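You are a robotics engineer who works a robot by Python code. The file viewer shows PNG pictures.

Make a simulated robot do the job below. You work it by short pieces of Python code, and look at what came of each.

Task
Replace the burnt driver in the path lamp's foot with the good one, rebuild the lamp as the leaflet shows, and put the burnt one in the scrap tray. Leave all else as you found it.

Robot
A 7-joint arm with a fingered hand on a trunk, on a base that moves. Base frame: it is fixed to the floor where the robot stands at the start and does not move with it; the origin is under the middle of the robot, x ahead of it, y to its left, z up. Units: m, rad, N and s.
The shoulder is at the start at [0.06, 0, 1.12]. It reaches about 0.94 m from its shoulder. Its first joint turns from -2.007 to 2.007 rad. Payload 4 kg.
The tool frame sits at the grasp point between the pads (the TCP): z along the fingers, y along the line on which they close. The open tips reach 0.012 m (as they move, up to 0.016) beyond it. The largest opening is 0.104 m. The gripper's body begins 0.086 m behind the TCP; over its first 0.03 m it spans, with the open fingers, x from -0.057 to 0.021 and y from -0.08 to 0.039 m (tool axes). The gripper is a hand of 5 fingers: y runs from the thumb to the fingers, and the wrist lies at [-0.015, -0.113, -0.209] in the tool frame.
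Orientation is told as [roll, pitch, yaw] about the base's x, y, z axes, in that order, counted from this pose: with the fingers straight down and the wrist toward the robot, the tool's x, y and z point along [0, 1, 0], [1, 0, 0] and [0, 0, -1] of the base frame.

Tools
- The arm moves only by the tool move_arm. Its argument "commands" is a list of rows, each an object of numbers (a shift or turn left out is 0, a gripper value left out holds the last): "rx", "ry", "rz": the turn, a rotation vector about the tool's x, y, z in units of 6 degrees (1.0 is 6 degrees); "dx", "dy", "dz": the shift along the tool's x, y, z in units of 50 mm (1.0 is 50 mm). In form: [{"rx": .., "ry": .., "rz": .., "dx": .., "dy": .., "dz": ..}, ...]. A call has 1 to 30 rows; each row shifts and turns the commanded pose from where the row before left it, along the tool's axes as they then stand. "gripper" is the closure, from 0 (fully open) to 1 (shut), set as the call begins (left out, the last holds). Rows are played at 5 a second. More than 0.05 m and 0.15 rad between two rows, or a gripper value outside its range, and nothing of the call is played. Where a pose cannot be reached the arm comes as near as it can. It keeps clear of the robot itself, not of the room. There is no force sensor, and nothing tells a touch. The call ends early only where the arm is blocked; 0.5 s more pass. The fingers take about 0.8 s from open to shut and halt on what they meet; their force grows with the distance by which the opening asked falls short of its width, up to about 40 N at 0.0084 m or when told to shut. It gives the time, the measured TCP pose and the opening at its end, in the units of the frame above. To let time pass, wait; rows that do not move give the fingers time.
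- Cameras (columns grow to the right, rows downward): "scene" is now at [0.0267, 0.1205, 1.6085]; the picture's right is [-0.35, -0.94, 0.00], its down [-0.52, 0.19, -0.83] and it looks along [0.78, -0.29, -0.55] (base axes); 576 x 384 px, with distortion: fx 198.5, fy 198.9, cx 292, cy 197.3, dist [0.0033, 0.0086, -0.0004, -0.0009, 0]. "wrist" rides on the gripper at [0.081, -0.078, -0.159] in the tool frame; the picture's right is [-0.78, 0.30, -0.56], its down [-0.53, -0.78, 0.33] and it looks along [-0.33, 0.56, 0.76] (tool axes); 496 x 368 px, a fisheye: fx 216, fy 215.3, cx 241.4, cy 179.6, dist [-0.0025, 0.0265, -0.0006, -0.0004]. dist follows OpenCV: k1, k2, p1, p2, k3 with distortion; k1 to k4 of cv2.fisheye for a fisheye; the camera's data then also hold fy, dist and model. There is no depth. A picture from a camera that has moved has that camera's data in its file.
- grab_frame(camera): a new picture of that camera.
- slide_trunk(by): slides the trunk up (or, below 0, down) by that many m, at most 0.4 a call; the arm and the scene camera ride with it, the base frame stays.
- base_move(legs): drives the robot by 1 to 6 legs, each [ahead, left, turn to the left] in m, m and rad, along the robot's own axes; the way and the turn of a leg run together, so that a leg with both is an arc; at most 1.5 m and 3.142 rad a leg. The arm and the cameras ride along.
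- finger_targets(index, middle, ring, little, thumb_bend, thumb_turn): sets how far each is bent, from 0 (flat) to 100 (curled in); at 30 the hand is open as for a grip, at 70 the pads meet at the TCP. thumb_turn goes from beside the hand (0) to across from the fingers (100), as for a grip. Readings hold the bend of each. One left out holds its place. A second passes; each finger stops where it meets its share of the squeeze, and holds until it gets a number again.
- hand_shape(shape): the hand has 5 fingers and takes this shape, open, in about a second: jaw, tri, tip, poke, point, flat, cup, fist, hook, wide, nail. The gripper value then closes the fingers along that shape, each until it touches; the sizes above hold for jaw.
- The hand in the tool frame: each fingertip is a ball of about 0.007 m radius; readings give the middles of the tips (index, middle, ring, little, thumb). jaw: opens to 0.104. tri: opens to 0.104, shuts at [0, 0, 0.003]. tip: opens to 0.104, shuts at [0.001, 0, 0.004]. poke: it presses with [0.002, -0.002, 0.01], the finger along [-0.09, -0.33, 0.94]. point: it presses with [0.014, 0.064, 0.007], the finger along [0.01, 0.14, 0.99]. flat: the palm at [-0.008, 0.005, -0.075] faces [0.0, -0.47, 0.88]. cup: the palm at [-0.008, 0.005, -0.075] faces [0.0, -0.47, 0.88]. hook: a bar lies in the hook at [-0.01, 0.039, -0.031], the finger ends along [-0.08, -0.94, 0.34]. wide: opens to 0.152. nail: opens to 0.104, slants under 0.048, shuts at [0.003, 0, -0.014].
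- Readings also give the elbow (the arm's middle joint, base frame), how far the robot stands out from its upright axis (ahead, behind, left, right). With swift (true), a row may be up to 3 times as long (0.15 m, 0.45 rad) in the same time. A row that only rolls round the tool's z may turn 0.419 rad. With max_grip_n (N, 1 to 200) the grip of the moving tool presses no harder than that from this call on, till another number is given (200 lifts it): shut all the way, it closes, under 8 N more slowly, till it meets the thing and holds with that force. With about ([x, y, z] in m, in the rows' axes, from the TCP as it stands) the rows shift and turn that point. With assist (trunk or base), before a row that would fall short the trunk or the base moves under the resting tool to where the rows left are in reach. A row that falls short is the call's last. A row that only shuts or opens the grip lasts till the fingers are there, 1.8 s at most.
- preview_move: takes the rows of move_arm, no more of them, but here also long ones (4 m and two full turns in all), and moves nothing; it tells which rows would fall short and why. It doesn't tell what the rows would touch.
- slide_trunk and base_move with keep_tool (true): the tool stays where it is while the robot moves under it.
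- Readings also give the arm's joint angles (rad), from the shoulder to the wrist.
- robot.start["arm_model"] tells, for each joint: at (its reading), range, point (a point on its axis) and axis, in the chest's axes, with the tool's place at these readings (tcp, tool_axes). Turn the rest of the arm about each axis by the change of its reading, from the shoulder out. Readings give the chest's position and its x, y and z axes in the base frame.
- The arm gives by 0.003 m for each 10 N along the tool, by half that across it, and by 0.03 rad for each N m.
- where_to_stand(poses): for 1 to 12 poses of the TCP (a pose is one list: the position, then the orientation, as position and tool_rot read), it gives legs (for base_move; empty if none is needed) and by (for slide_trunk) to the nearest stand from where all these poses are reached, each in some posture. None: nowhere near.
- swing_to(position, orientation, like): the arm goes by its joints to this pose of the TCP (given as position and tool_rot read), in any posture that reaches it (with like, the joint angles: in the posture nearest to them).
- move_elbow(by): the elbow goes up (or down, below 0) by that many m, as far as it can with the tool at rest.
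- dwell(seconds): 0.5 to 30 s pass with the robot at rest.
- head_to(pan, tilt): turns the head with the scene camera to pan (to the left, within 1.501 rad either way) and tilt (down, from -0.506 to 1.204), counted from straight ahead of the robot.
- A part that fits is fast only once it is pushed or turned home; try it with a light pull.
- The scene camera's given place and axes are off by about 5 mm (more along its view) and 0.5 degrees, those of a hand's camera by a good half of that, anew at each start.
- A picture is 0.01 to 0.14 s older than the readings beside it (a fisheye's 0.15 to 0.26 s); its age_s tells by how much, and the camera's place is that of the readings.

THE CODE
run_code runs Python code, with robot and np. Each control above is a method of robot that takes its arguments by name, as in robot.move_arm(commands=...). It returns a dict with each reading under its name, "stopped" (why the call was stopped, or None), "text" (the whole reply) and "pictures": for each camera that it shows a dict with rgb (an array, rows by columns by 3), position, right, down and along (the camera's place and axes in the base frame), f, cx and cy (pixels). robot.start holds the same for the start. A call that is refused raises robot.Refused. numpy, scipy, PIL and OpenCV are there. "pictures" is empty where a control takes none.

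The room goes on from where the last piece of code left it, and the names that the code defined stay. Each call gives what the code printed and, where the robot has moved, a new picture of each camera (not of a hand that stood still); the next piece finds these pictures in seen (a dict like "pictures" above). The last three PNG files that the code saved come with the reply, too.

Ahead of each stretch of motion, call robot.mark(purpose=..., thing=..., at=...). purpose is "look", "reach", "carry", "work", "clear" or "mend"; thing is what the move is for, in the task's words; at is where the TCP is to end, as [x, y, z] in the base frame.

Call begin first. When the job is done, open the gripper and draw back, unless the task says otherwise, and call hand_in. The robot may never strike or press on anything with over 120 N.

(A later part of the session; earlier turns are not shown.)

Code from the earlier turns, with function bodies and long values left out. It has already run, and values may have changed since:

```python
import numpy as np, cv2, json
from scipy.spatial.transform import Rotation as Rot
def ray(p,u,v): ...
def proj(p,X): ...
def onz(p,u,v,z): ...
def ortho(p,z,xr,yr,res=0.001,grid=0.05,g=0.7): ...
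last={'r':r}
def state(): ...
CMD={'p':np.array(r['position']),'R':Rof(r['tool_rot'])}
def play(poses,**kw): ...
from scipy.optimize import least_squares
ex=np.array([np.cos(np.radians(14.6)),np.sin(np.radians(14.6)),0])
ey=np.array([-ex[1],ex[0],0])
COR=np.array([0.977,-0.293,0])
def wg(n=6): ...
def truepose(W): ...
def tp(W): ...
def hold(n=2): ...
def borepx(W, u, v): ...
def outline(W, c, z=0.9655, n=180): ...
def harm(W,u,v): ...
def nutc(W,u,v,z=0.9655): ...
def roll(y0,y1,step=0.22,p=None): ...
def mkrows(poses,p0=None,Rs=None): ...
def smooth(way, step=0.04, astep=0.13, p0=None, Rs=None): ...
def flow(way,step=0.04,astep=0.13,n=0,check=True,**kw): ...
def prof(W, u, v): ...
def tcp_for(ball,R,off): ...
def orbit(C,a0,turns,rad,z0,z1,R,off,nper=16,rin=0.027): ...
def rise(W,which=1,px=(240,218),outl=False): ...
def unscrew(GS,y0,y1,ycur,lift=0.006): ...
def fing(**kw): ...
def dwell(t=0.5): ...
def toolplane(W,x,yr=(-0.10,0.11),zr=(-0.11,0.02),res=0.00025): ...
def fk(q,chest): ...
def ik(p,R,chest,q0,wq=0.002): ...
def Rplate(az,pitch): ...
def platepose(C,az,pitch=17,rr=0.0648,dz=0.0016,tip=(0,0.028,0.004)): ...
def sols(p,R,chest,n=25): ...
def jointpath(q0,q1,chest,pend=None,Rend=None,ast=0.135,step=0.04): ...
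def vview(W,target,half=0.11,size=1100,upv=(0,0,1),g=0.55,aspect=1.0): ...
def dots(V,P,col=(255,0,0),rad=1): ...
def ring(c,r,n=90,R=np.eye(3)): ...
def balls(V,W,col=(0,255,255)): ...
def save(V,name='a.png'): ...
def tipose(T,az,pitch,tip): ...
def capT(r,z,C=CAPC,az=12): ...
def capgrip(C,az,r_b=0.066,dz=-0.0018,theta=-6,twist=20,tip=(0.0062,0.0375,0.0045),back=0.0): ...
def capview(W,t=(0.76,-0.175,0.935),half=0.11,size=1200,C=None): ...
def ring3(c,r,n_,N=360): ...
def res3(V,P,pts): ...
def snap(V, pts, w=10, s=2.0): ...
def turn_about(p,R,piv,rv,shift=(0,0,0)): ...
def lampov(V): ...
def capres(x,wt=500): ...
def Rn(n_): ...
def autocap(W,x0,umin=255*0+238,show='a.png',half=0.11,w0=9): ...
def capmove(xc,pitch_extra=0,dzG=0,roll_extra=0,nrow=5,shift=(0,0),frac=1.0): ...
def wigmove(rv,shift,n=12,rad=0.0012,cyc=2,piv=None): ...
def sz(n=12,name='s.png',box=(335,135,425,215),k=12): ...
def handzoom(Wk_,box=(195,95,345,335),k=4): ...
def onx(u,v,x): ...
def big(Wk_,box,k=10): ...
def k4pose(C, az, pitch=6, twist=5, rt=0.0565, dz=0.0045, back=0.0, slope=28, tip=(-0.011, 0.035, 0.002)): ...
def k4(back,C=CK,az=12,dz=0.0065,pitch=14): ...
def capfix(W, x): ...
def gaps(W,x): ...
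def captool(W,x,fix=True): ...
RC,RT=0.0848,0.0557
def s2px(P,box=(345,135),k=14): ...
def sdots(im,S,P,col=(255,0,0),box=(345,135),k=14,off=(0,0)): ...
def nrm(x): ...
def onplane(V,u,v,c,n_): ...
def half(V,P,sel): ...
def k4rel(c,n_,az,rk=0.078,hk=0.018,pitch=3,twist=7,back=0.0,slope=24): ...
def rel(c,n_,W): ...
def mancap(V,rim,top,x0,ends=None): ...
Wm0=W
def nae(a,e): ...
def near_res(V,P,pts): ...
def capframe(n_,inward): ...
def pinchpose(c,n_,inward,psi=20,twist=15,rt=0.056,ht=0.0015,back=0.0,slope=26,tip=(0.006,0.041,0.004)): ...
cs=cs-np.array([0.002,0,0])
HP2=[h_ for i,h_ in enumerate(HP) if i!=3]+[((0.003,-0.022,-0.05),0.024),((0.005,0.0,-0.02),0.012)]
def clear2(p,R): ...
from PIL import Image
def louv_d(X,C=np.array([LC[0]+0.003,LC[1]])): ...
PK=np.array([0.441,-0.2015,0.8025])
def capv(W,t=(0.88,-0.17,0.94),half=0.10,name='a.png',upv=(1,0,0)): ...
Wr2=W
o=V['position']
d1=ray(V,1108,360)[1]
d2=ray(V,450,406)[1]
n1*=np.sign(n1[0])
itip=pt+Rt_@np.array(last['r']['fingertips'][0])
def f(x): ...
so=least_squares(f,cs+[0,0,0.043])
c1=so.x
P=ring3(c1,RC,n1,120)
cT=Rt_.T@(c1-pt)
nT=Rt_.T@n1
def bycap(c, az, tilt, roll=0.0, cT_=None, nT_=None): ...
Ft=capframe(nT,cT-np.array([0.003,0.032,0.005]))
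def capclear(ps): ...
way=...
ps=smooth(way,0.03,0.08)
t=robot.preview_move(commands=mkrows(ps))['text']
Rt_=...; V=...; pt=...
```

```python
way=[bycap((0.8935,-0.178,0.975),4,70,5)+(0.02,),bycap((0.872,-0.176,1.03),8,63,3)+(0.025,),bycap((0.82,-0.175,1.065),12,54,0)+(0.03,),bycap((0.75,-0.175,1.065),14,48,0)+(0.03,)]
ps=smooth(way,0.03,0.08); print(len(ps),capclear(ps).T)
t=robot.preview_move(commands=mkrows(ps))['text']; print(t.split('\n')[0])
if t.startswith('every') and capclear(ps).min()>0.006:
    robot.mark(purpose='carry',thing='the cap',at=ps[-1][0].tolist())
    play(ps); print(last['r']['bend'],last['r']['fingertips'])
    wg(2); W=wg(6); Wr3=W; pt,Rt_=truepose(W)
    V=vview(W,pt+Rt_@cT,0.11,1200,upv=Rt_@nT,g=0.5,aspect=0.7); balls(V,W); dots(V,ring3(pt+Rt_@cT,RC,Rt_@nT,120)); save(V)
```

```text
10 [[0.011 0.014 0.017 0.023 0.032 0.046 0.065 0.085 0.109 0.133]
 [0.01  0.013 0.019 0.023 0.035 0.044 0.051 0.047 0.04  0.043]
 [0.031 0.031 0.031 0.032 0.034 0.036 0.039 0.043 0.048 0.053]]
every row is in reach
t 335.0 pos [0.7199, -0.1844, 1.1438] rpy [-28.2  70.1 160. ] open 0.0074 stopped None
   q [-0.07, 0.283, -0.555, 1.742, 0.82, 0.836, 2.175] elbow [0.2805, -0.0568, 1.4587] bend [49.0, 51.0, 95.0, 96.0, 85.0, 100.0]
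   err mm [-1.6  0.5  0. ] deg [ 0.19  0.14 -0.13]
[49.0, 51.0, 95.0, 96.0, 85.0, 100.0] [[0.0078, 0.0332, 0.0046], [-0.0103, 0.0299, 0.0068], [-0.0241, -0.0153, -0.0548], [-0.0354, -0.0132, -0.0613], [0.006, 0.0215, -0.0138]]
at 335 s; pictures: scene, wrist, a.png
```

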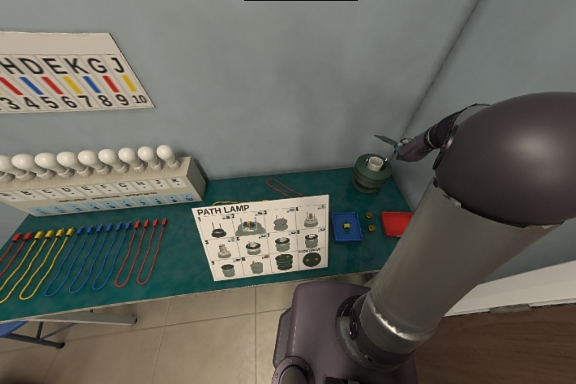

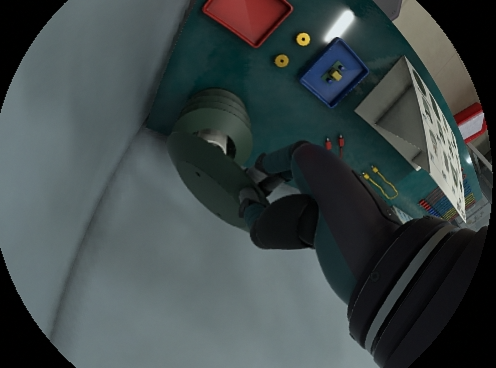

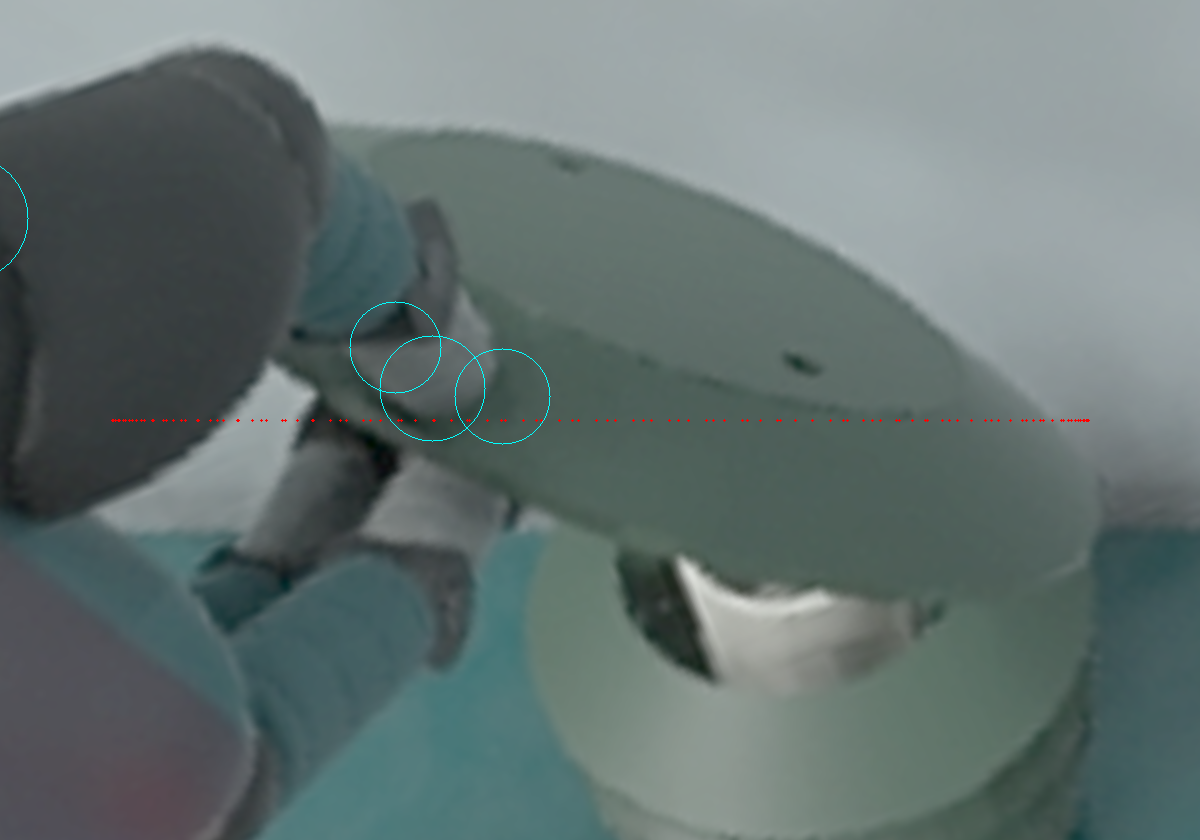

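```python
def rdist(V,P,pts):
    uv=proj(V,P); A=uv; B=np.roll(uv,-1,0); out=[]
    for q in np.array(pts,float):
        t=np.clip(((q-A)*(B-A)).sum(1)/((B-A)**2).sum(1),0,1); C=A+t[:,None]*(B-A); i=np.argmin(((C-q)**2).sum(1)); e=(B-A)[i]
        out.append(np.linalg.norm(C[i]-q)*np.sign(e[0]*(q-A[i])[1]-e[1]*(q-A[i])[0]))
    return np.array(out)
def fitcap(V,rings,holes,c0,n0,a0=None):
    # rings: list of (r,h,pts); holes: list of (sign,u,v)
    F0=capframe(n0,[1,0,0] if a0 is None else a0)
    def un(x): return x[:3],F0@Rot.from_rotvec(x[3:6]).as_matrix()
    def f(x):
        c,F=un(x); r=[rdist(V,ring(c+h*F[:,2],r_,180,F),p) for r_,h,p in rings]
        for s,u,v in holes: r.append(2*(proj(V,c+0.014*F[:,2]+s*0.042*F[:,0])[0]-[u,v]))
        r.append([x[5]*0.01]); return np.concatenate(r)
    so=least_squares(f,np.r_[c0,0,0,0],x_scale=[.001]*3+[.01]*3,loss='soft_l1',f_scale=3); c,F=un(so.x)
    print('centre',c.round(4),'n',F[:,2].round(3),'tilt %.1f'%np.degrees(np.arccos(F[2,2])),'holes az %.1f'%np.degrees(np.arctan2(F[1,0],F[0,0])),'rms %.1f'%np.sqrt((so.fun**2).mean()))
    return c,F
def showcap(V,c,F):
    dots(V,ring(c,RC,160,F)); dots(V,ring(c+0.014*F[:,2],RT,100,F),(0,255,0)); dots(V,[c+0.014*F[:,2]+s*0.042*F[:,0] for s in (1,-1)],(255,0,255),3)
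V=vview(Wr3,pt+Rt_@cT,0.11,1200,upv=Rt_@nT,g=0.5,aspect=0.7)
n0=Rt_@nT+0.3*V['right']-0.3*V['along']; n0/=np.linalg.norm(n0)
c2,F2=fitcap(V,[(RC,0,[(325,400),(410,452),(520,505),(620,545),(700,567),(800,590),(900,601),(980,598),(1050,580)]),(RC,0.003,[(1097,505),(1085,465)]),(RT,0.014,[(520,315),(640,358),(740,388),(830,408),(900,413),(965,385),(380,150),(480,133),(600,155),(700,192),(800,240)])],[(1,568,163),(-1,802,364)],pt+Rt_@cT,n0,V['along']-0.6*V['right'])
showcap(V,c2,F2); save(V)
cT=Rt_.T@(c2-pt); nT=Rt_.T@F2[:,2]; hT=Rt_.T@F2[:,0]; print('in tool',cT.round(4),nT.round(3),hT.round(3),'psi',np.degrees(np.arcsin(nT[2])).round(1))
for k in (0,1,4):
    v=F2.T@(pt+Rt_@np.array(last['r']['fingertips'][k])-c2); print(k,'r %.4f h %.4f ang %.0f'%(np.hypot(*v[:2]),v[2],np.degrees(np.arctan2(v[1],v[0]))))
Ft=capframe(nT,cT-np.array([0.003,0.032,0.005])); print('now',Rot.from_matrix(Rt_@Ft).as_euler('ZYX',degrees=True).round(1),'holes rel inward',np.degrees(np.arctan2(Ft[:,1]@hT,Ft[:,0]@hT)).round(1),'hand z rel inward',np.degrees(np.arctan2(Ft[2,1],Ft[2,0])).round(1))
```

```text
centre [ 0.7646 -0.1805  1.0752] n [ 0.553 -0.311  0.773] tilt 39.4 holes az 55.5 rms 3.1
in tool [0.011  0.0503 0.0619] [ 0.243 -0.94   0.238] [-0.729 -0.015  0.684] psi 13.8
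0 r 0.0599 h 0.0017 ang 128
1 r 0.0625 h 0.0009 ang 110
4 r 0.0808 h 0.0078 ang 126
now [ 3.3 34.6 20. ] holes rel inward 57.0 hand z rel inward 11.8
at 335 s; pictures: a.png
```

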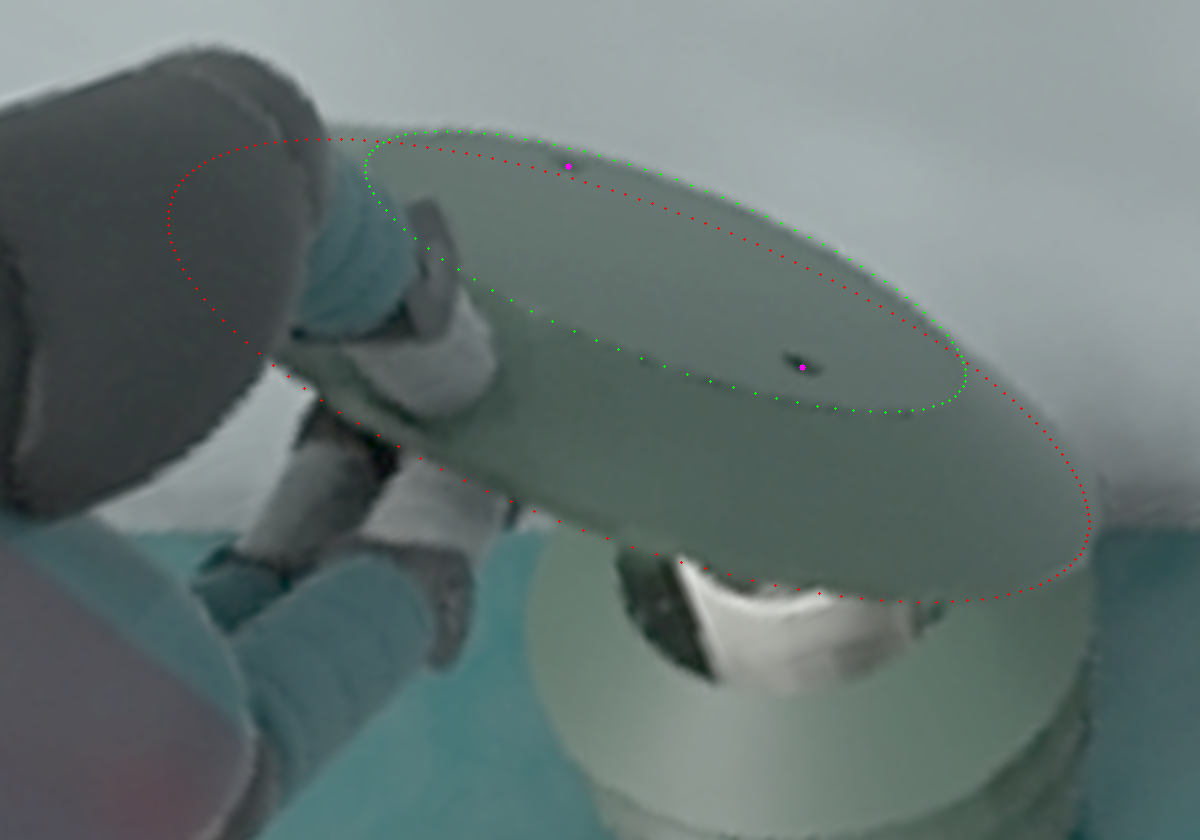

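```python
robot.mark(purpose='carry',thing='the cap',at=[0.37,-0.22,0.84])
r=robot.base_move(legs=[[-0.245,0.0,0.0]]); last['r']=r; print(r['stopped'],r['robot x, y, heading'],r['position'],r['bend'],r['fingertips'])
CMD['p'],CMD['R']=state()
wg(2); W=wg(6); Wr4=W; pt,Rt_=tp(W)
V=vview(W,pt+Rt_@cT,0.11,1200,upv=Rt_@nT,g=0.5,aspect=0.7); balls(V,W); showcap(V,pt+Rt_@cT,Rt_@capframe(nT,hT)); save(V)
```

```text
None [-0.1235, -0.0622, -0.001] [0.4767, -0.1833, 1.1439] [48.0, 51.0, 95.0, 96.0, 89.0, 100.0] [[0.0075, 0.0338, 0.0055], [-0.0103, 0.0299, 0.0068], [-0.0241, -0.0153, -0.0548], [-0.0354, -0.0132, -0.0613], [0.0066, 0.0216, -0.0131]]
true [ 0.4789 -0.1856  1.1438] [-28.36  70.21 159.67] minus cmd [ 2.2 -2.3 -0.1]
at 337 s; pictures: scene, wrist, a.png
```

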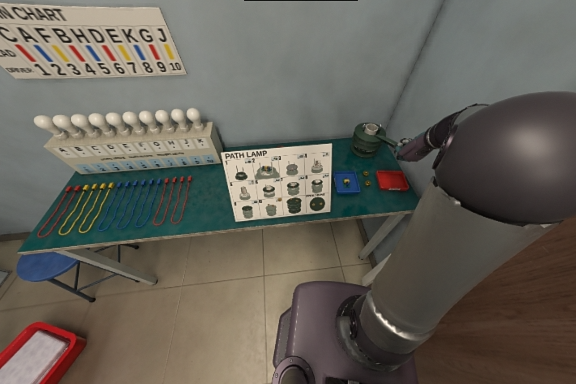

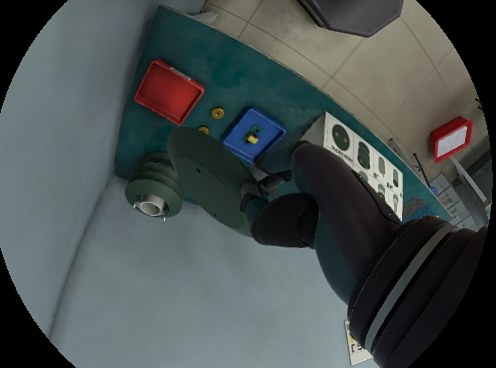

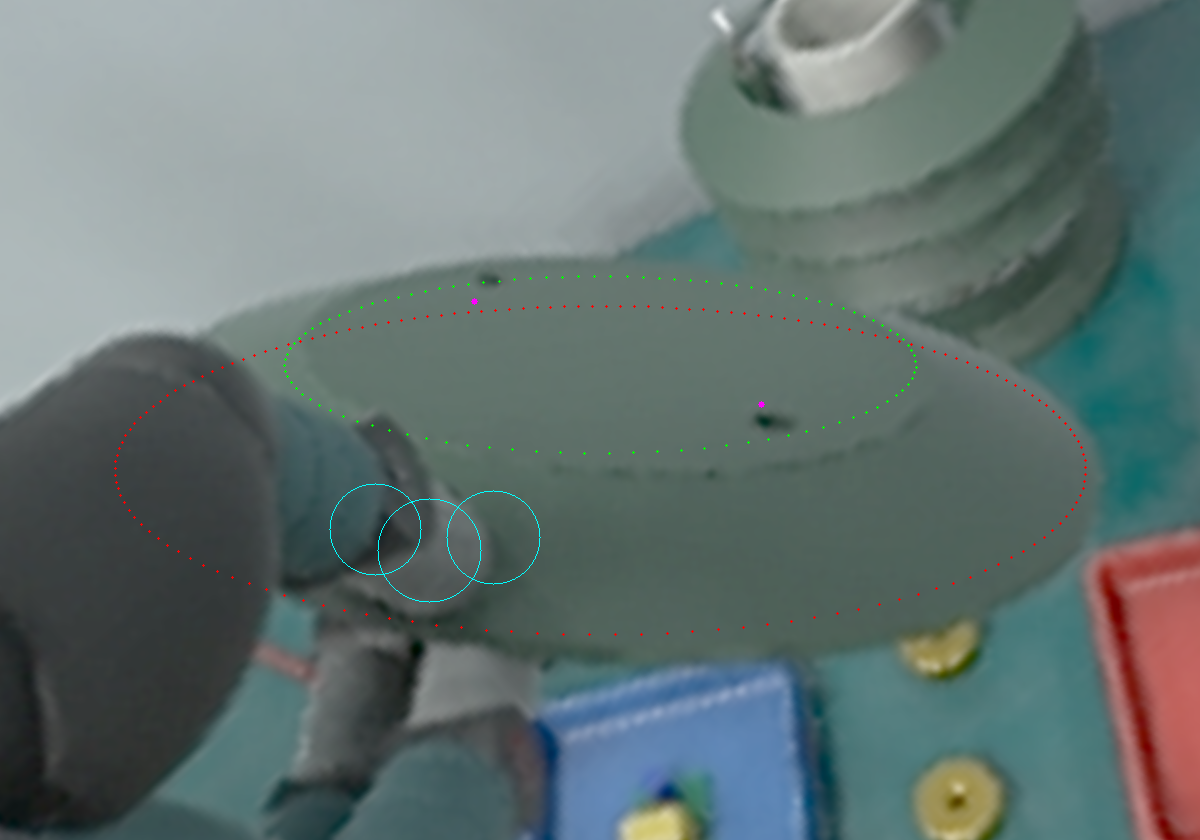

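```python
V=vview(Wr4,pt+Rt_@cT,0.11,1200,upv=Rt_@nT,g=0.5,aspect=0.7)
c2,F2=fitcap(V,[(RC,0,[(430,635),(520,650),(620,660),(720,661),(820,655),(900,638),(980,610),(1040,578),(1085,540)]),(RC,0.003,[(1098,480),(1070,410),(1000,360),(240,312)]),(RT,0.014,[(560,470),(630,474),(710,473),(800,467),(870,447),(915,415),(303,335),(330,298),(420,268),(520,258),(620,260),(720,272)])],[(1,487,280),(-1,770,421)],pt+Rt_@cT,Rt_@nT,Rt_@hT)
showcap(V,c2,F2); save(V)
def inhand(c2,F2):
    global cT,nT,hT
    cT=Rt_.T@(c2-pt); nT=Rt_.T@F2[:,2]; hT=Rt_.T@F2[:,0]; print('in tool',cT.round(4),nT.round(3),hT.round(3),'psi',np.degrees(np.arcsin(nT[2])).round(1))
    for k in (0,1,4):
        v=F2.T@(pt+Rt_@np.array(last['r']['fingertips'][k])-c2); print(k,'r %.4f h %.4f ang %.0f'%(np.hypot(*v[:2]),v[2],np.degrees(np.arctan2(v[1],v[0]))))
    Ft=capframe(nT,cT-np.array([0.003,0.032,0.005])); print('now',Rot.from_matrix(Rt_@Ft).as_euler('ZYX',degrees=True).round(1),'holes rel inward',np.degrees(np.arctan2(Ft[:,1]@hT,Ft[:,0]@hT)).round(1),'hand z rel inward',np.degrees(np.arctan2(Ft[2,1],Ft[2,0])).round(1))
inhand(c2,F2)
im=ortho(Wr4,0.80,(0.30,0.66),(-0.45,0.05),0.0005,0.05,0.55)
def od(im,P,xr,yr,res,col=(255,255,0)):
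    for X in P: cv2.circle(im,(int((yr[1]-X[1])/res),int((xr[1]-X[0])/res)),1,col,-1)
od(im,ring(PK,RC,120),(0.30,0.66),(-0.45,0.05),0.0005); od(im,[0.335*ex+s*ey for s in np.arange(-0.6,0,0.005)]+[PK],(0.30,0.66),(-0.45,0.05),0.0005,(255,0,255))
Image.fromarray(im).save('b.png')
```

```text
centre [ 0.5226 -0.183   1.0769] n [ 0.51  -0.379  0.772] tilt 39.5 holes az 51.5 rms 3.7
in tool [0.0131 0.0493 0.0614] [ 0.306 -0.933  0.19 ] [-0.692 -0.08   0.717] psi 11.0
0 r 0.0583 h 0.0021 ang 127
1 r 0.0625 h 0.0006 ang 110
4 r 0.0792 h 0.0097 ang 126
now [ 0.2 33.4 22.4] holes rel inward 57.6 hand z rel inward 14.5
at 337 s; pictures: a.png, b.png
```

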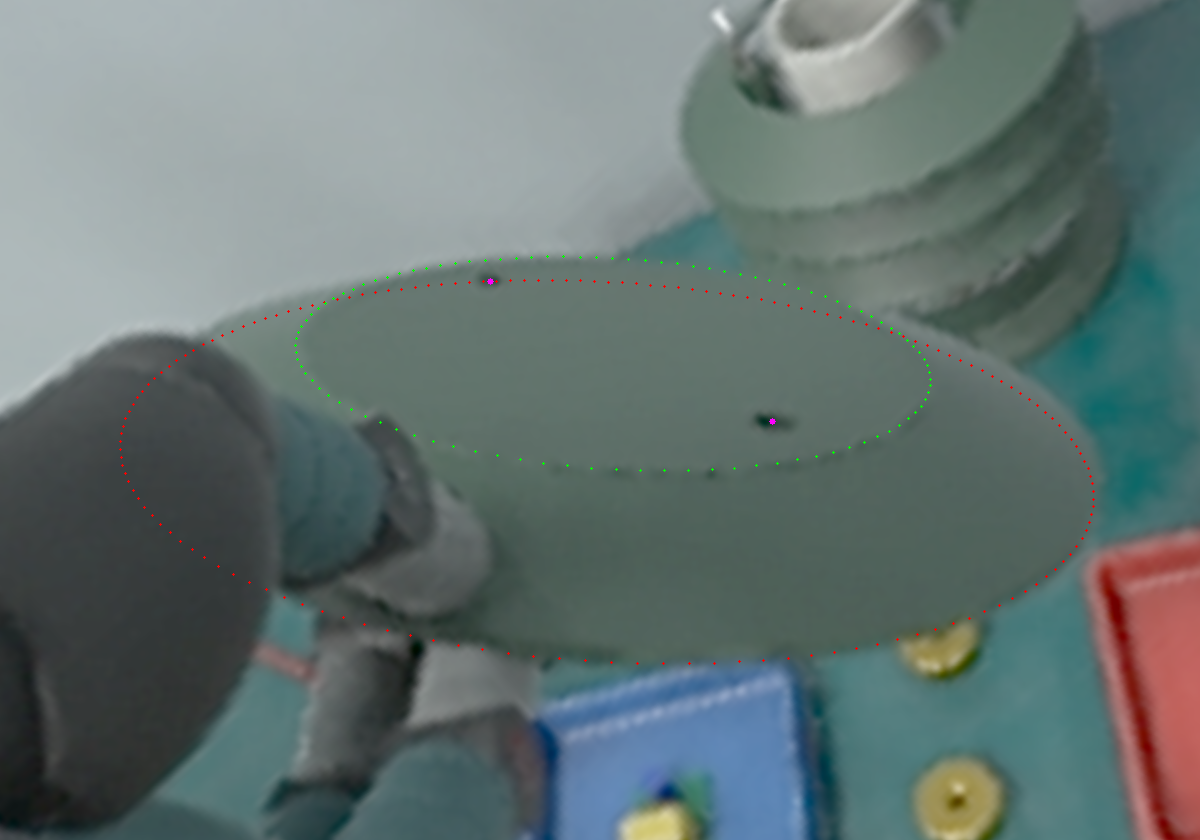

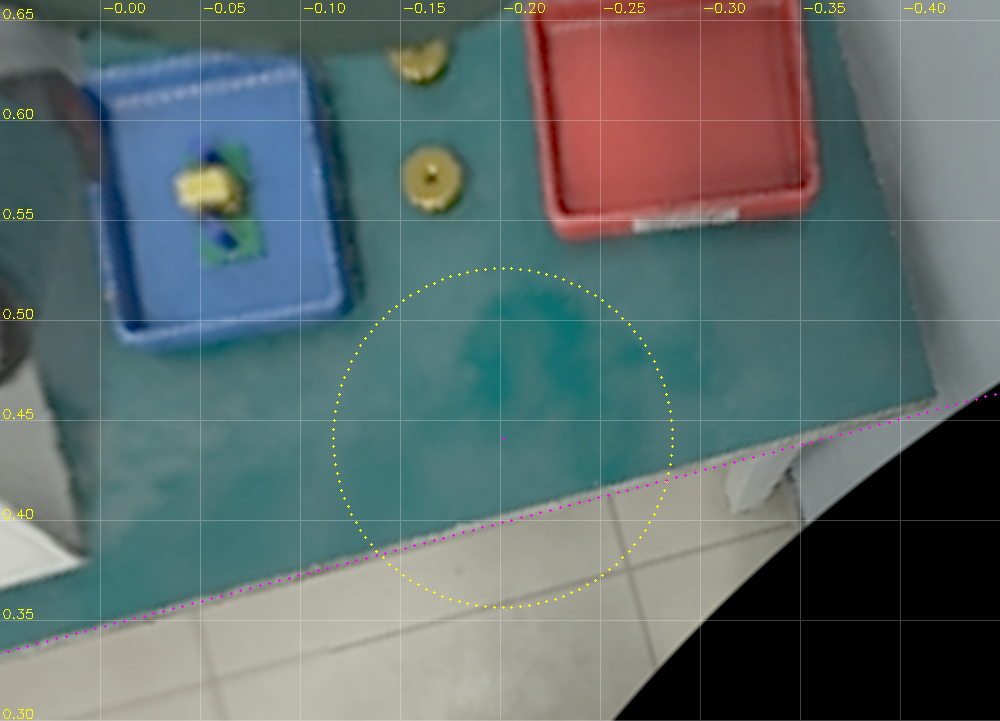

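```python
PK=np.array([0.443,-0.206,0.8025])
for az in (12,18,24):
    pk,Rk=bycap(PK,az,0); print(az,pk.round(3),Rk[:,2].round(2),clear2(pk,Rk),(pk+Rk@[-0.015,-0.113,-0.209]).round(3))
way=[bycap((0.475,-0.198,0.95),8,28,17),bycap((0.449,-0.206,0.848),17,12,7)+(0.03,)]
ps=smooth(way,0.035,0.09); print(len(ps),min(min(clear2(*a)) for a in ps))
full=ps+[bycap(PK,18,0)]
t=robot.preview_move(commands=mkrows(full))['text']; print(t[:700])
```

```text
12 [ 0.369 -0.212  0.833] [0.88 0.44 0.19] (np.float64(0.538), np.float64(0.109)) [ 0.146 -0.268  0.894]
18 [ 0.37  -0.219  0.833] [0.83 0.53 0.19] (np.float64(0.537), np.float64(0.085)) [ 0.154 -0.298  0.894]
24 [ 0.372 -0.227  0.833] [0.77 0.61 0.19] (np.float64(0.535), np.float64(0.062)) [ 0.165 -0.328  0.894]
9 0.077
every row is in reach
fingertips at the last pose, as now bent (base frame): [[0.389, -0.229, 0.804], [0.381, -0.212, 0.802], [0.309, -0.226, 0.828], [0.299, -0.22, 0.822], [0.37, -0.236, 0.811]]
at 337 s; pictures: scene, wrist
```

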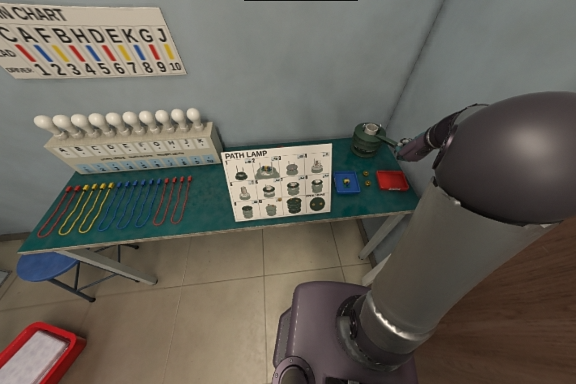

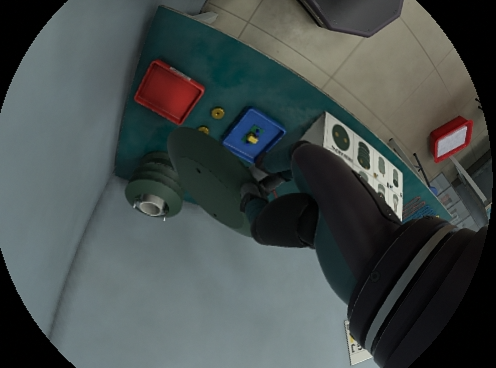

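```python
way=[bycap((0.478,-0.198,0.95),13,28,17),bycap((0.449,-0.206,0.848),27,12,7)+(0.03,)]
ps=smooth(way,0.035,0.09); print(len(ps),min(min(clear2(*a)) for a in ps),clear2(*bycap(PK,29,0)))
t=robot.preview_move(commands=mkrows(ps+[bycap(PK,29,0)]))['text']; print(t[:300])
if t.startswith('every'):
    robot.mark(purpose='carry',thing='the cap',at=bycap(PK,29,0)[0].tolist())
    play(ps); print(last['r']['bend'],last['r']['fingertips'])
    wg(2); W=wg(6); Wr5=W; pt,Rt_=tp(W)
    V=vview(W,pt+Rt_@cT,0.11,1200,upv=Rt_@nT,g=0.5,aspect=0.7); balls(V,W); showcap(V,pt+Rt_@cT,Rt_@capframe(nT,hT)); save(V)
```

```text
9 0.044 (np.float64(0.533), np.float64(0.044))
every row is in reach
fingertips at the last pose, as now bent (base frame): [[0.394, -0.239, 0.804], [0.383, -0.224, 0.802], [0.315, -0.251, 0.828], [0.305, -0.248, 0.822], [0.376, -0.249, 0.811]]
t 340.0 pos [0.3885, -0.2321, 0.8931] rpy [ 96.   81.4 -44.4] open 0.0072 stopped None
   q [0.593, 0.937, -0.255, 1.902, 1.639, 1.103, 0.216] elbow [0.1693, -0.2194, 1.3262] bend [48.0, 51.0, 95.0, 96.0, 89.0, 100.0]
   err mm [ 0.3 -1.9 -0.7] deg [-0.11 -0.02 -0.05]
[48.0, 51.0, 95.0, 96.0, 89.0, 100.0] [[0.0076, 0.0344, 0.004], [-0.0103, 0.0299, 0.0068], [-0.0241, -0.0153, -0.0548], [-0.0354, -0.0132, -0.0613], [0.0068, 0.0227, -0.0132]]
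true [ 0.3896 -0.2319  0.8944] [ 96.24  81.46 -44.21] minus cmd [ 1.3 -1.7  0.6]
at 340 s; pictures: scene, wrist, a.png
```

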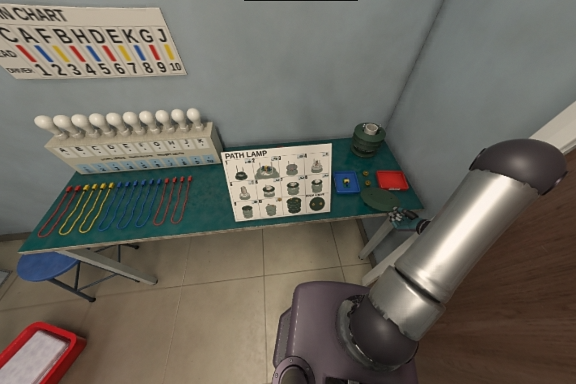

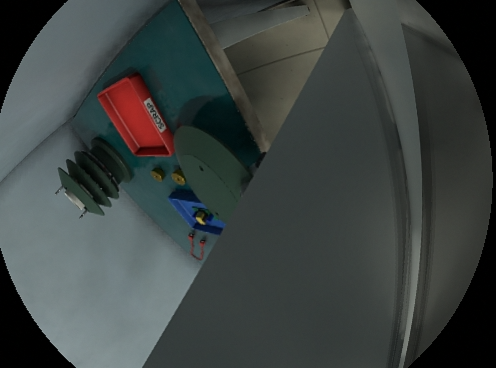

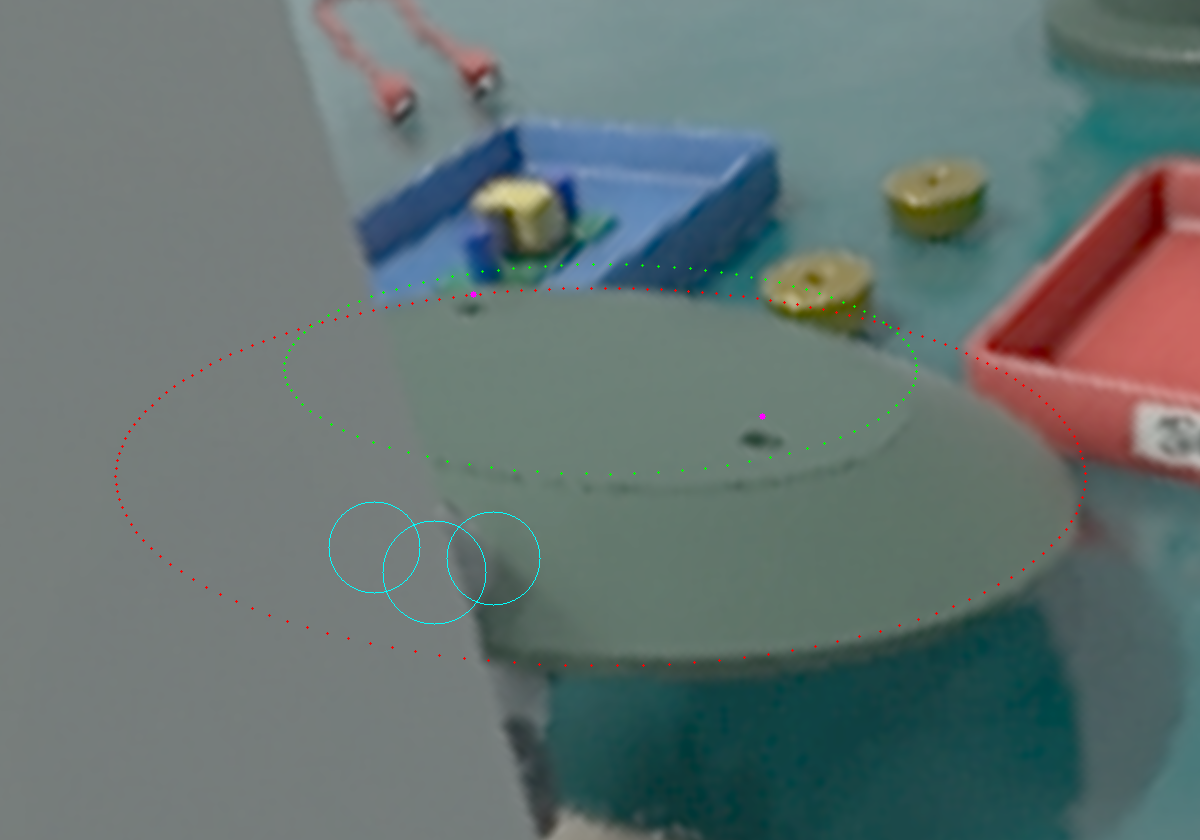

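```python
o=np.array(W['position']); print('cam',o.round(3),'right wall dist',round((o-COR)@ey,3),'ex',round(o@ex,3))
ds=[ray(W,u,v)[1] for u,v in [(348,12),(300,90),(262,158),(230,215),(190,285),(143,366)]]
U_,S_,Vt=np.linalg.svd(np.array(ds)); print('edge plane normal',Vt[2].round(3),S_.round(3)); print(np.array(ds).round(2))
ds2=[ray(W,u,v)[1] for u,v in [(352,14),(385,100),(405,180),(408,260),(398,340)]]
U_,S_,Vt2=np.linalg.svd(np.array(ds2)); print('2nd',Vt2[2].round(3),S_.round(3),'line dir',np.cross(Vt[2],Vt2[2]).round(3)); print(np.array(ds2).round(2))
S=sz(10,'s.png',(340,150,500,300),7)
print(proj(S,[o,pt,pt+Rt_@[-0.015,-0.113,-0.209]]).round(0))
Image.fromarray(cv2.resize((255*(W['rgb']/255.)**0.6).astype(np.uint8),None,fx=2.5,fy=2.5,interpolation=cv2.INTER_CUBIC)).save('w.png')
```

```text
cam [ 0.31  -0.386  0.981] right wall dist 0.079 ex 0.203
edge plane normal [ 0.865 -0.502 -0.003] [2.043 1.352 0.016]
[[ 0.01  0.04 -1.  ]
 [ 0.22  0.37 -0.9 ]
 [ 0.37  0.62 -0.69]
 [ 0.45  0.78 -0.44]
 [ 0.5   0.86 -0.08]
 [ 0.47  0.82  0.33]]
2nd [0.915 0.403 0.009] [1.99  1.02  0.012] line dir [-0.003 -0.01   0.808]
[[-0.01  0.05 -1.  ]
 [-0.16  0.39 -0.91]
 [-0.28  0.64 -0.71]
 [-0.36  0.82 -0.44]
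 [-0.39  0.91 -0.14]]
[[452. 217.]
 [391. 206.]
 [451. 241.]]
at 340 s; pictures: s.png, w.png
```

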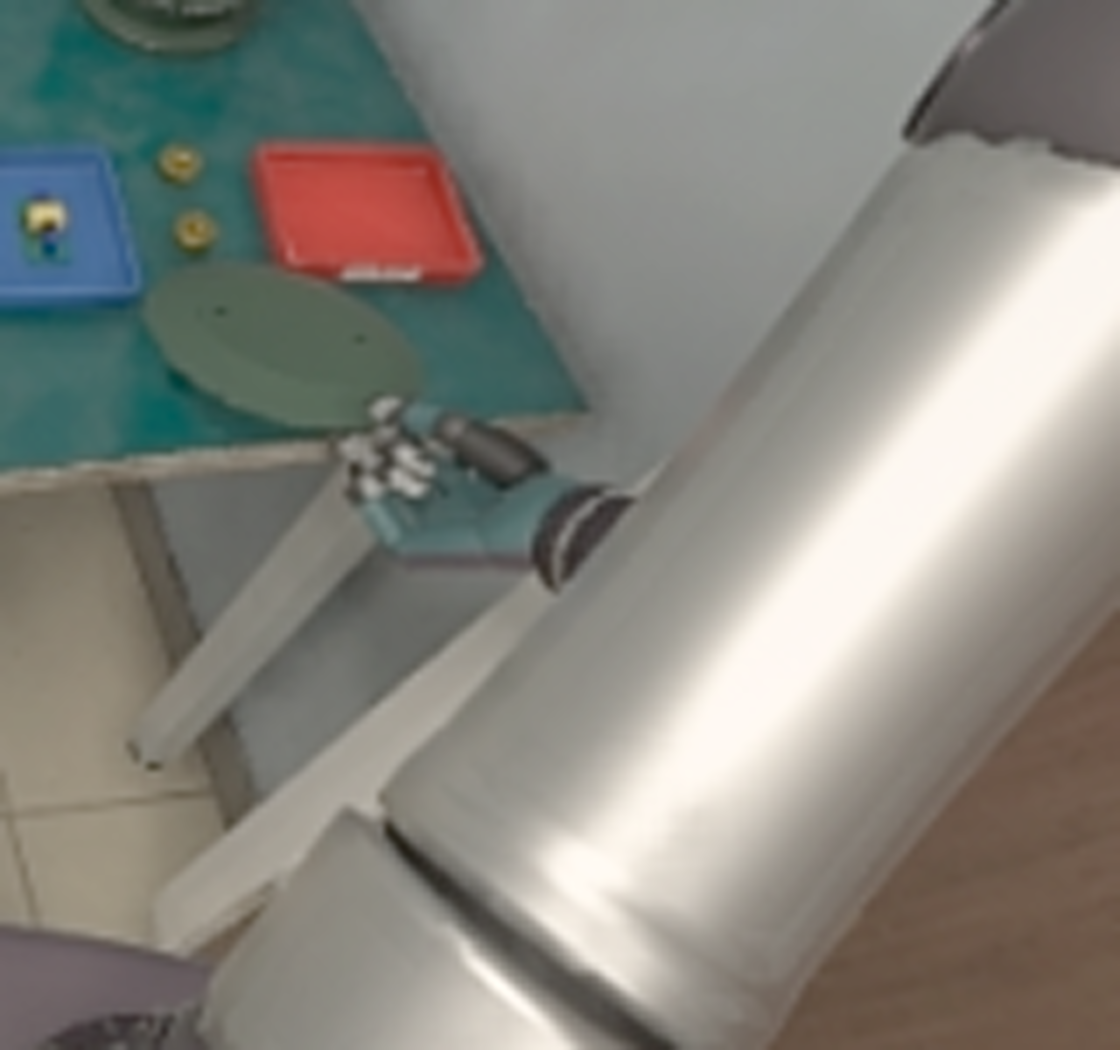

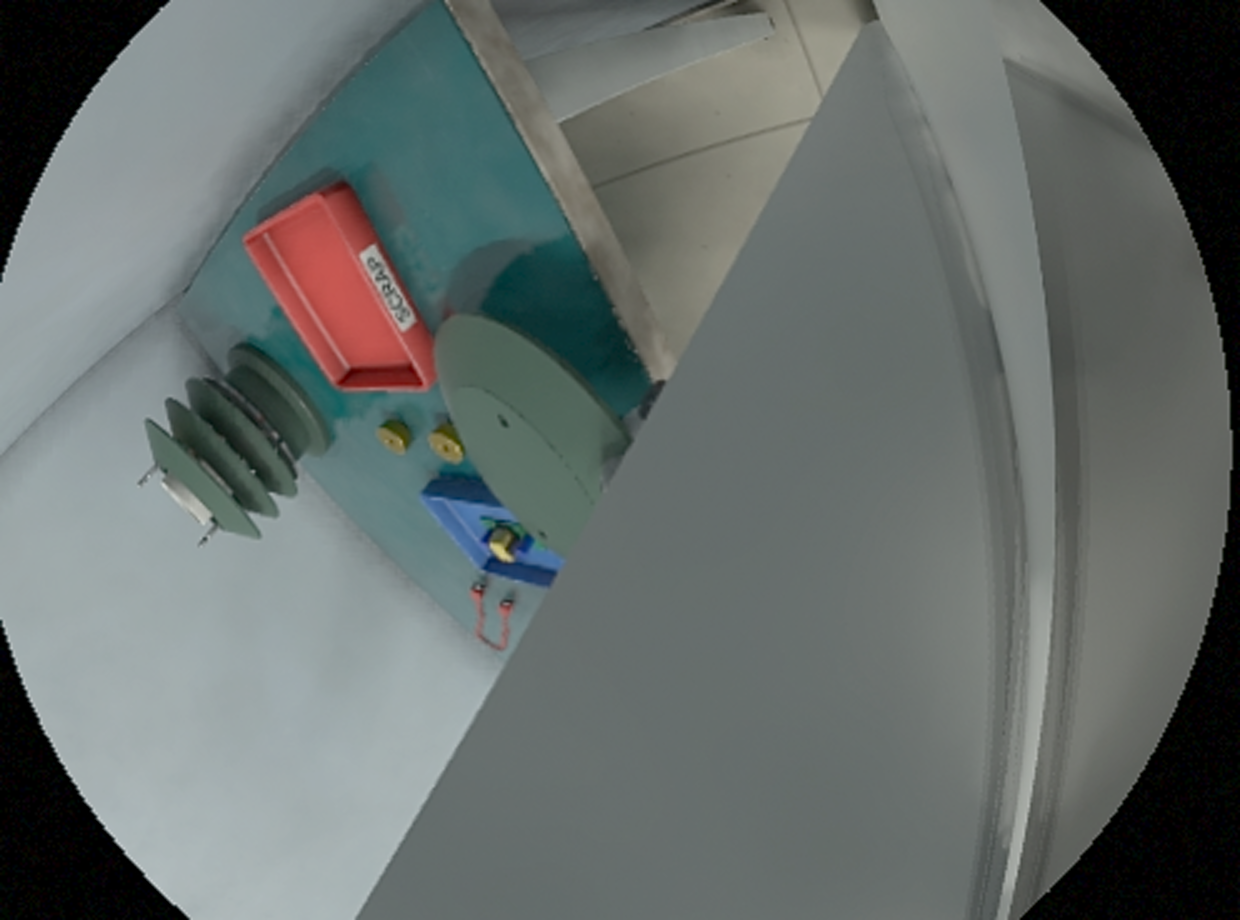

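```python
for nm,(u,v) in dict(a=(150,905),b=(165,950),c=(235,830),leg=(140,765),wallfloor=(195,740)).items():
    X=onz(S,340+u/7-0.43,150+v/7-0.43,0.0); print(nm,X,'ex %.3f walld %.3f'%(X@ex,(X-COR)@ey))
Image.fromarray(ortho(S,0.0,(-0.1,0.6),(-0.7,0.0),0.001,0.1)).save('f.png')
for az in (27,20,15,10,5):
    pk,Rk=bycap(PK,az,0); cam=pk+Rk@[0.081,-0.078,-0.159]; wr=pk+Rk@[-0.015,-0.113,-0.209]
    print(az,'cam ex %.3f walld %.3f'%(cam@ex,(cam-COR)@ey),'wrist ex %.3f walld %.3f'%(wr@ex,(wr-COR)@ey))
```

```text
a [ 0.3341 -0.3551  0.    ] ex 0.234 walld 0.102
b [ 0.2906 -0.3686  0.    ] ex 0.188 walld 0.100
c [ 0.4288 -0.4522  0.    ] ex 0.301 walld -0.016
leg [ 0.4864 -0.3513  0.    ] ex 0.382 walld 0.067
wallfloor [ 0.5255 -0.4152  0.    ] ex 0.404 walld -0.004
27 cam ex 0.171 walld 0.086 wrist ex 0.080 walld 0.155
20 cam ex 0.156 walld 0.113 wrist ex 0.075 walld 0.192
15 cam ex 0.148 walld 0.132 wrist ex 0.074 walld 0.218
10 cam ex 0.141 walld 0.152 wrist ex 0.075 walld 0.245
5 cam ex 0.136 walld 0.173 wrist ex 0.078 walld 0.271
at 340 s; pictures: f.png
```

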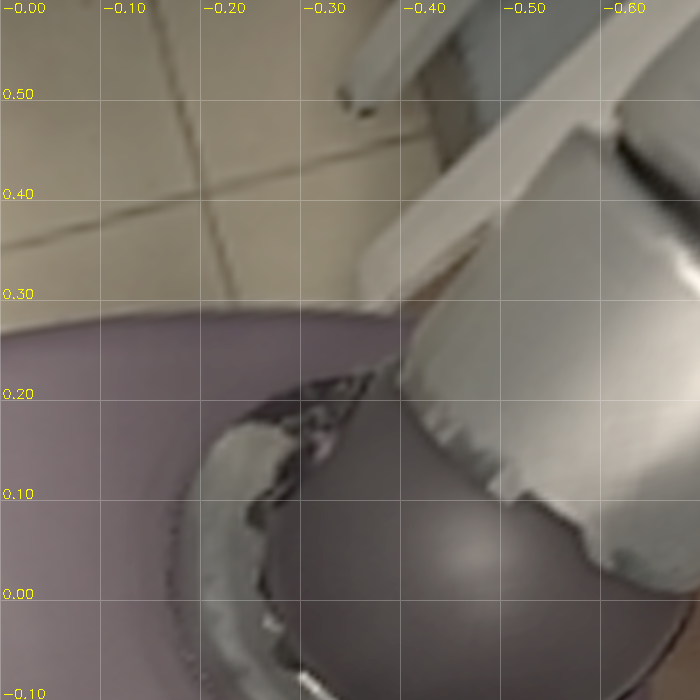

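```python
V=vview(Wr5,pt+Rt_@cT,0.11,1200,upv=Rt_@nT,g=0.5,aspect=0.7)
c2,F2=fitcap(V,[(RC,0,[(560,674),(640,678),(720,677),(820,668),(900,651),(980,618),(1040,578),(1075,530)]),(RC,0.003,[(1078,490),(1050,445),(980,395),(900,362)]),(RT,0.014,[(440,460),(500,475),(600,488),(720,487),(800,478),(860,460),(895,435),(500,290),(600,288),(700,295)])],[(1,470,309),(-1,760,440)],pt+Rt_@cT,Rt_@nT,Rt_@hT)
inhand(c2,F2)
def framed(p,R):
    P=np.array([np.array(p)+R@np.array(a) for a,b in HP2]); rr=np.array([b for a,b in HP2])
    return (np.hypot(np.maximum(P@ex-0.235,0),np.maximum((P-COR)@ey-0.102,0))-rr).min().round(3)
e_=np.array([0.001,-0.0008,0.0006])
way=[bycap(np.array([0.446,-0.206,0.834])-e_,13,6,3)+(0.02,),bycap(PK+[0,0,0.008]-e_,11,1.5,0.5)+(0.012,),bycap(PK-e_,11,0,0)+(0.005,)]
ps=smooth(way,0.03,0.07); print([framed(*a) for a in ps])
t=robot.preview_move(commands=mkrows(ps))['text']; print(t[:300])
if t.startswith('every'):
    robot.mark(purpose='carry',thing='the cap',at=ps[-1][0].tolist())
    play(ps); print(last['r']['bend'],last['r']['fingertips'])
    wg(2); W=wg(6); Wr6=W; pt,Rt_=tp(W)
    V=vview(W,pt+Rt_@cT,0.11,1200,upv=Rt_@nT,g=0.5,aspect=0.7); balls(V,W); showcap(V,pt+Rt_@cT,Rt_@capframe(nT,hT)); dots(V,[0.339*ex+s*ey+[0,0,0.8] for s in np.arange(-0.6,0,0.003)],(255,255,0)); save(V)
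    S=sz(10,'s.png',(340,160,440,230),11)
```

```text
centre [ 0.4477 -0.2081  0.8459] n [ 0.303 -0.035  0.952] tilt 17.8 holes az 84.0 rms 2.4
in tool [0.0112 0.0517 0.0592] [ 0.357 -0.906  0.227] [-0.693 -0.095  0.715] psi 13.1
0 r 0.0579 h 0.0019 ang 128
1 r 0.0606 h 0.0002 ang 110
4 r 0.0776 h 0.0083 ang 126
now [27.7 14.8  9.9] holes rel inward 57.5 hand z rel inward 14.8
[np.float64(-0.035), np.float64(-0.029), np.float64(-0.015), np.float64(-0.001), np.float64(0.007), np.float64(0.013), np.float64(0.017), np.float64(0.018), np.float64(0.018)]
every row is in reach
fingertips at the last pose, as now bent (base frame): [[0.387, -0.222, 0.803], [0.381, -0.204, 0.801], [0.307, -0.207, 0.823], [0.298, -0.201, 0.815], [0.367, -0.226, 0.809]]
t 342.3 pos [0.3682, -0.2087, 0.83] rpy [122.6  65.  -34. ] open 0.0068 stopped None
   q [0.675, 1.26, -0.086, 2.028, 2.243, 1.353, -0.459] elbow [0.1968, -0.2675, 1.2257] bend [48.0, 51.0, 95.0, 96.0, 89.0, 100.0]
   err mm [-0.1 -0.5 -1.3] deg [ 0.08 -0.02  0.15]
[48.0, 51.0, 95.0, 96.0, 89.0, 100.0] [[0.0079, 0.0338, 0.0052], [-0.0109, 0.0302, 0.0076], [-0.0241, -0.0153, -0.0548], [-0.0354, -0.0132, -0.0613], [0.0068, 0.0227, -0.0132]]
true [ 0.368  -0.2094  0.8321] [122.6   65.05 -34.06] minus cmd [-0.4 -1.2  0.8]
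at 342 s; pictures: scene, wrist, a.png, s.png
```

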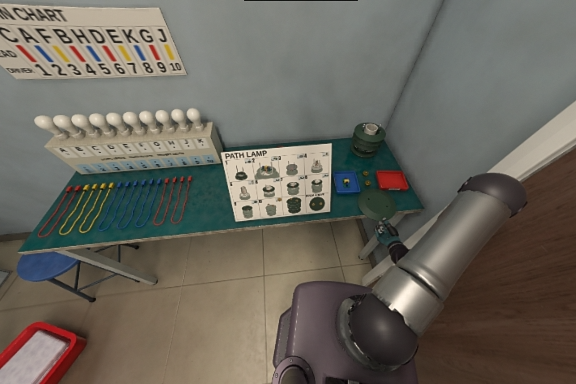

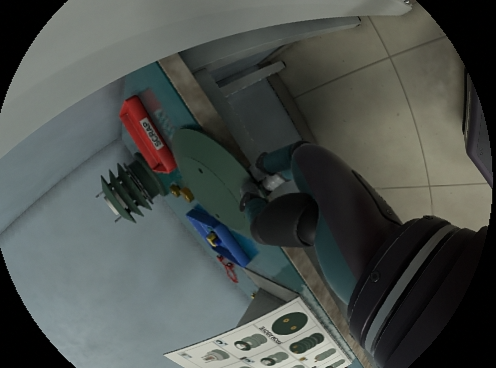

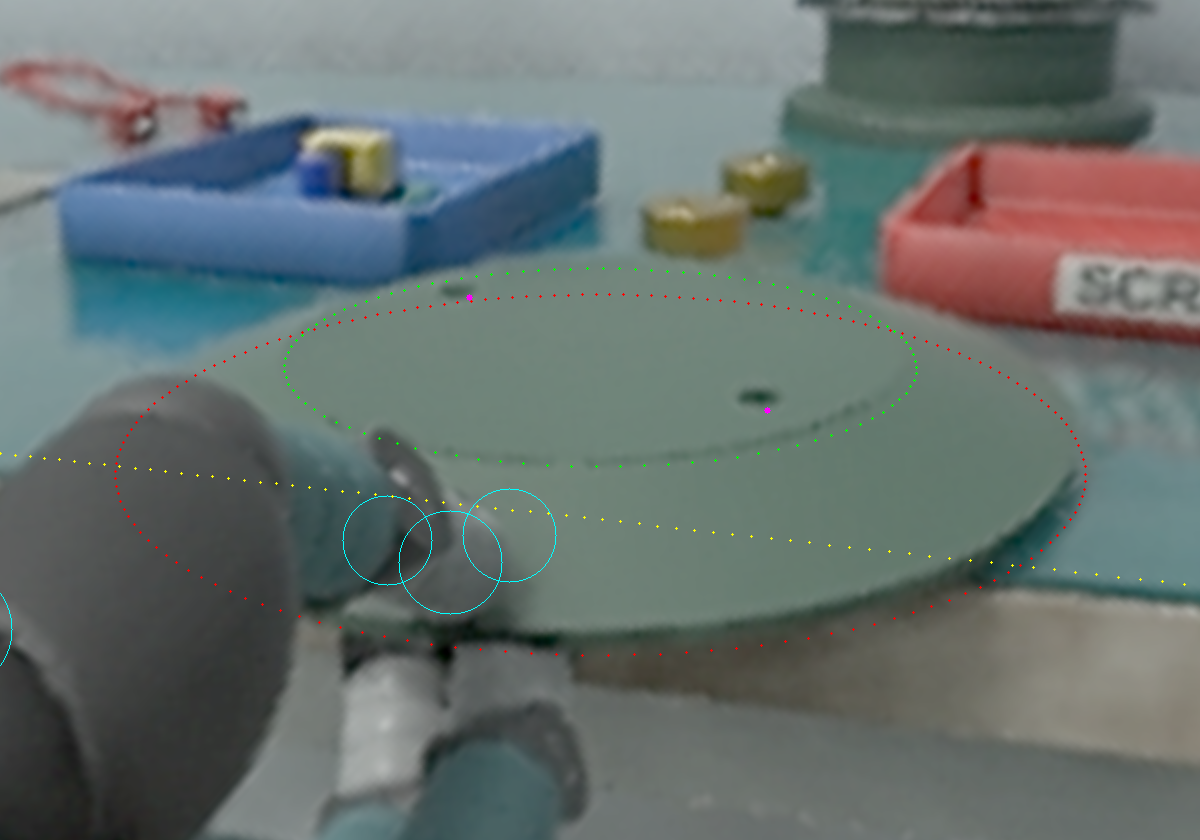

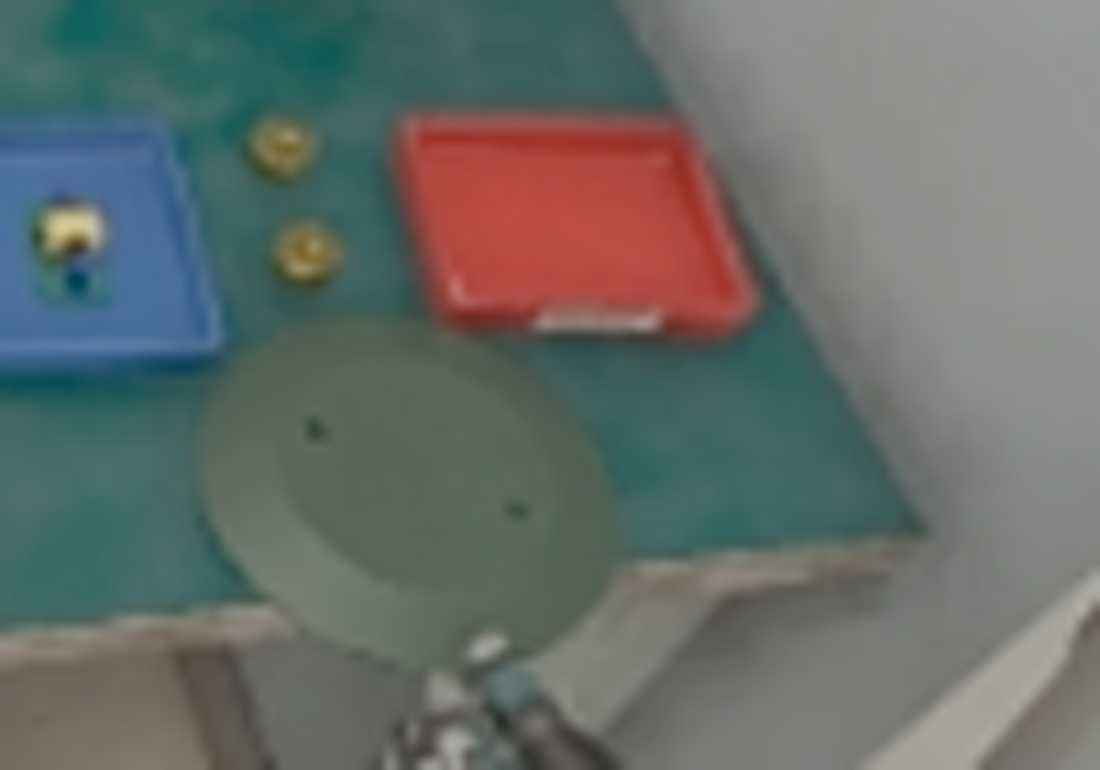

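```python
p0=CMD['p'].copy(); R0_=CMD['R']
robot.mark(purpose='clear',thing='the cap',at=(p0-0.05*R0_[:,2]).tolist())
fing(index=39,middle=39,thumb_bend=74)
wg(2); W=wg(6); Wr7=W; pt,Rt_=tp(W)
V=vview(W,PK,0.11,1200,g=0.5,aspect=0.7); balls(V,W); showcap(V,PK,Rot.from_euler('z',68,degrees=True).as_matrix()); dots(V,[0.335*ex+s*ey+[0,0,0.8] for s in np.arange(-0.6,0,0.003)],(255,255,0)); save(V)
```

```text
bend [39.0, 39.0, 95.0, 96.0, 76.0, 100.0] open 0.0334 
  tips [[0.0062, 0.0475, 0.004], [-0.0113, 0.0474, 0.0053], [-0.0241, -0.0153, -0.0548], [-0.0354, -0.0132, -0.0613], [0.0018, -0.0005, 0.0007]] 
  span [0.0483 0.0499 0.063  0.0734]
true [ 0.3702 -0.2102  0.8315] [123.31  65.06 -33.38] minus cmd [ 1.8 -2.   0.1]
at 343 s; pictures: scene, wrist, a.png
```

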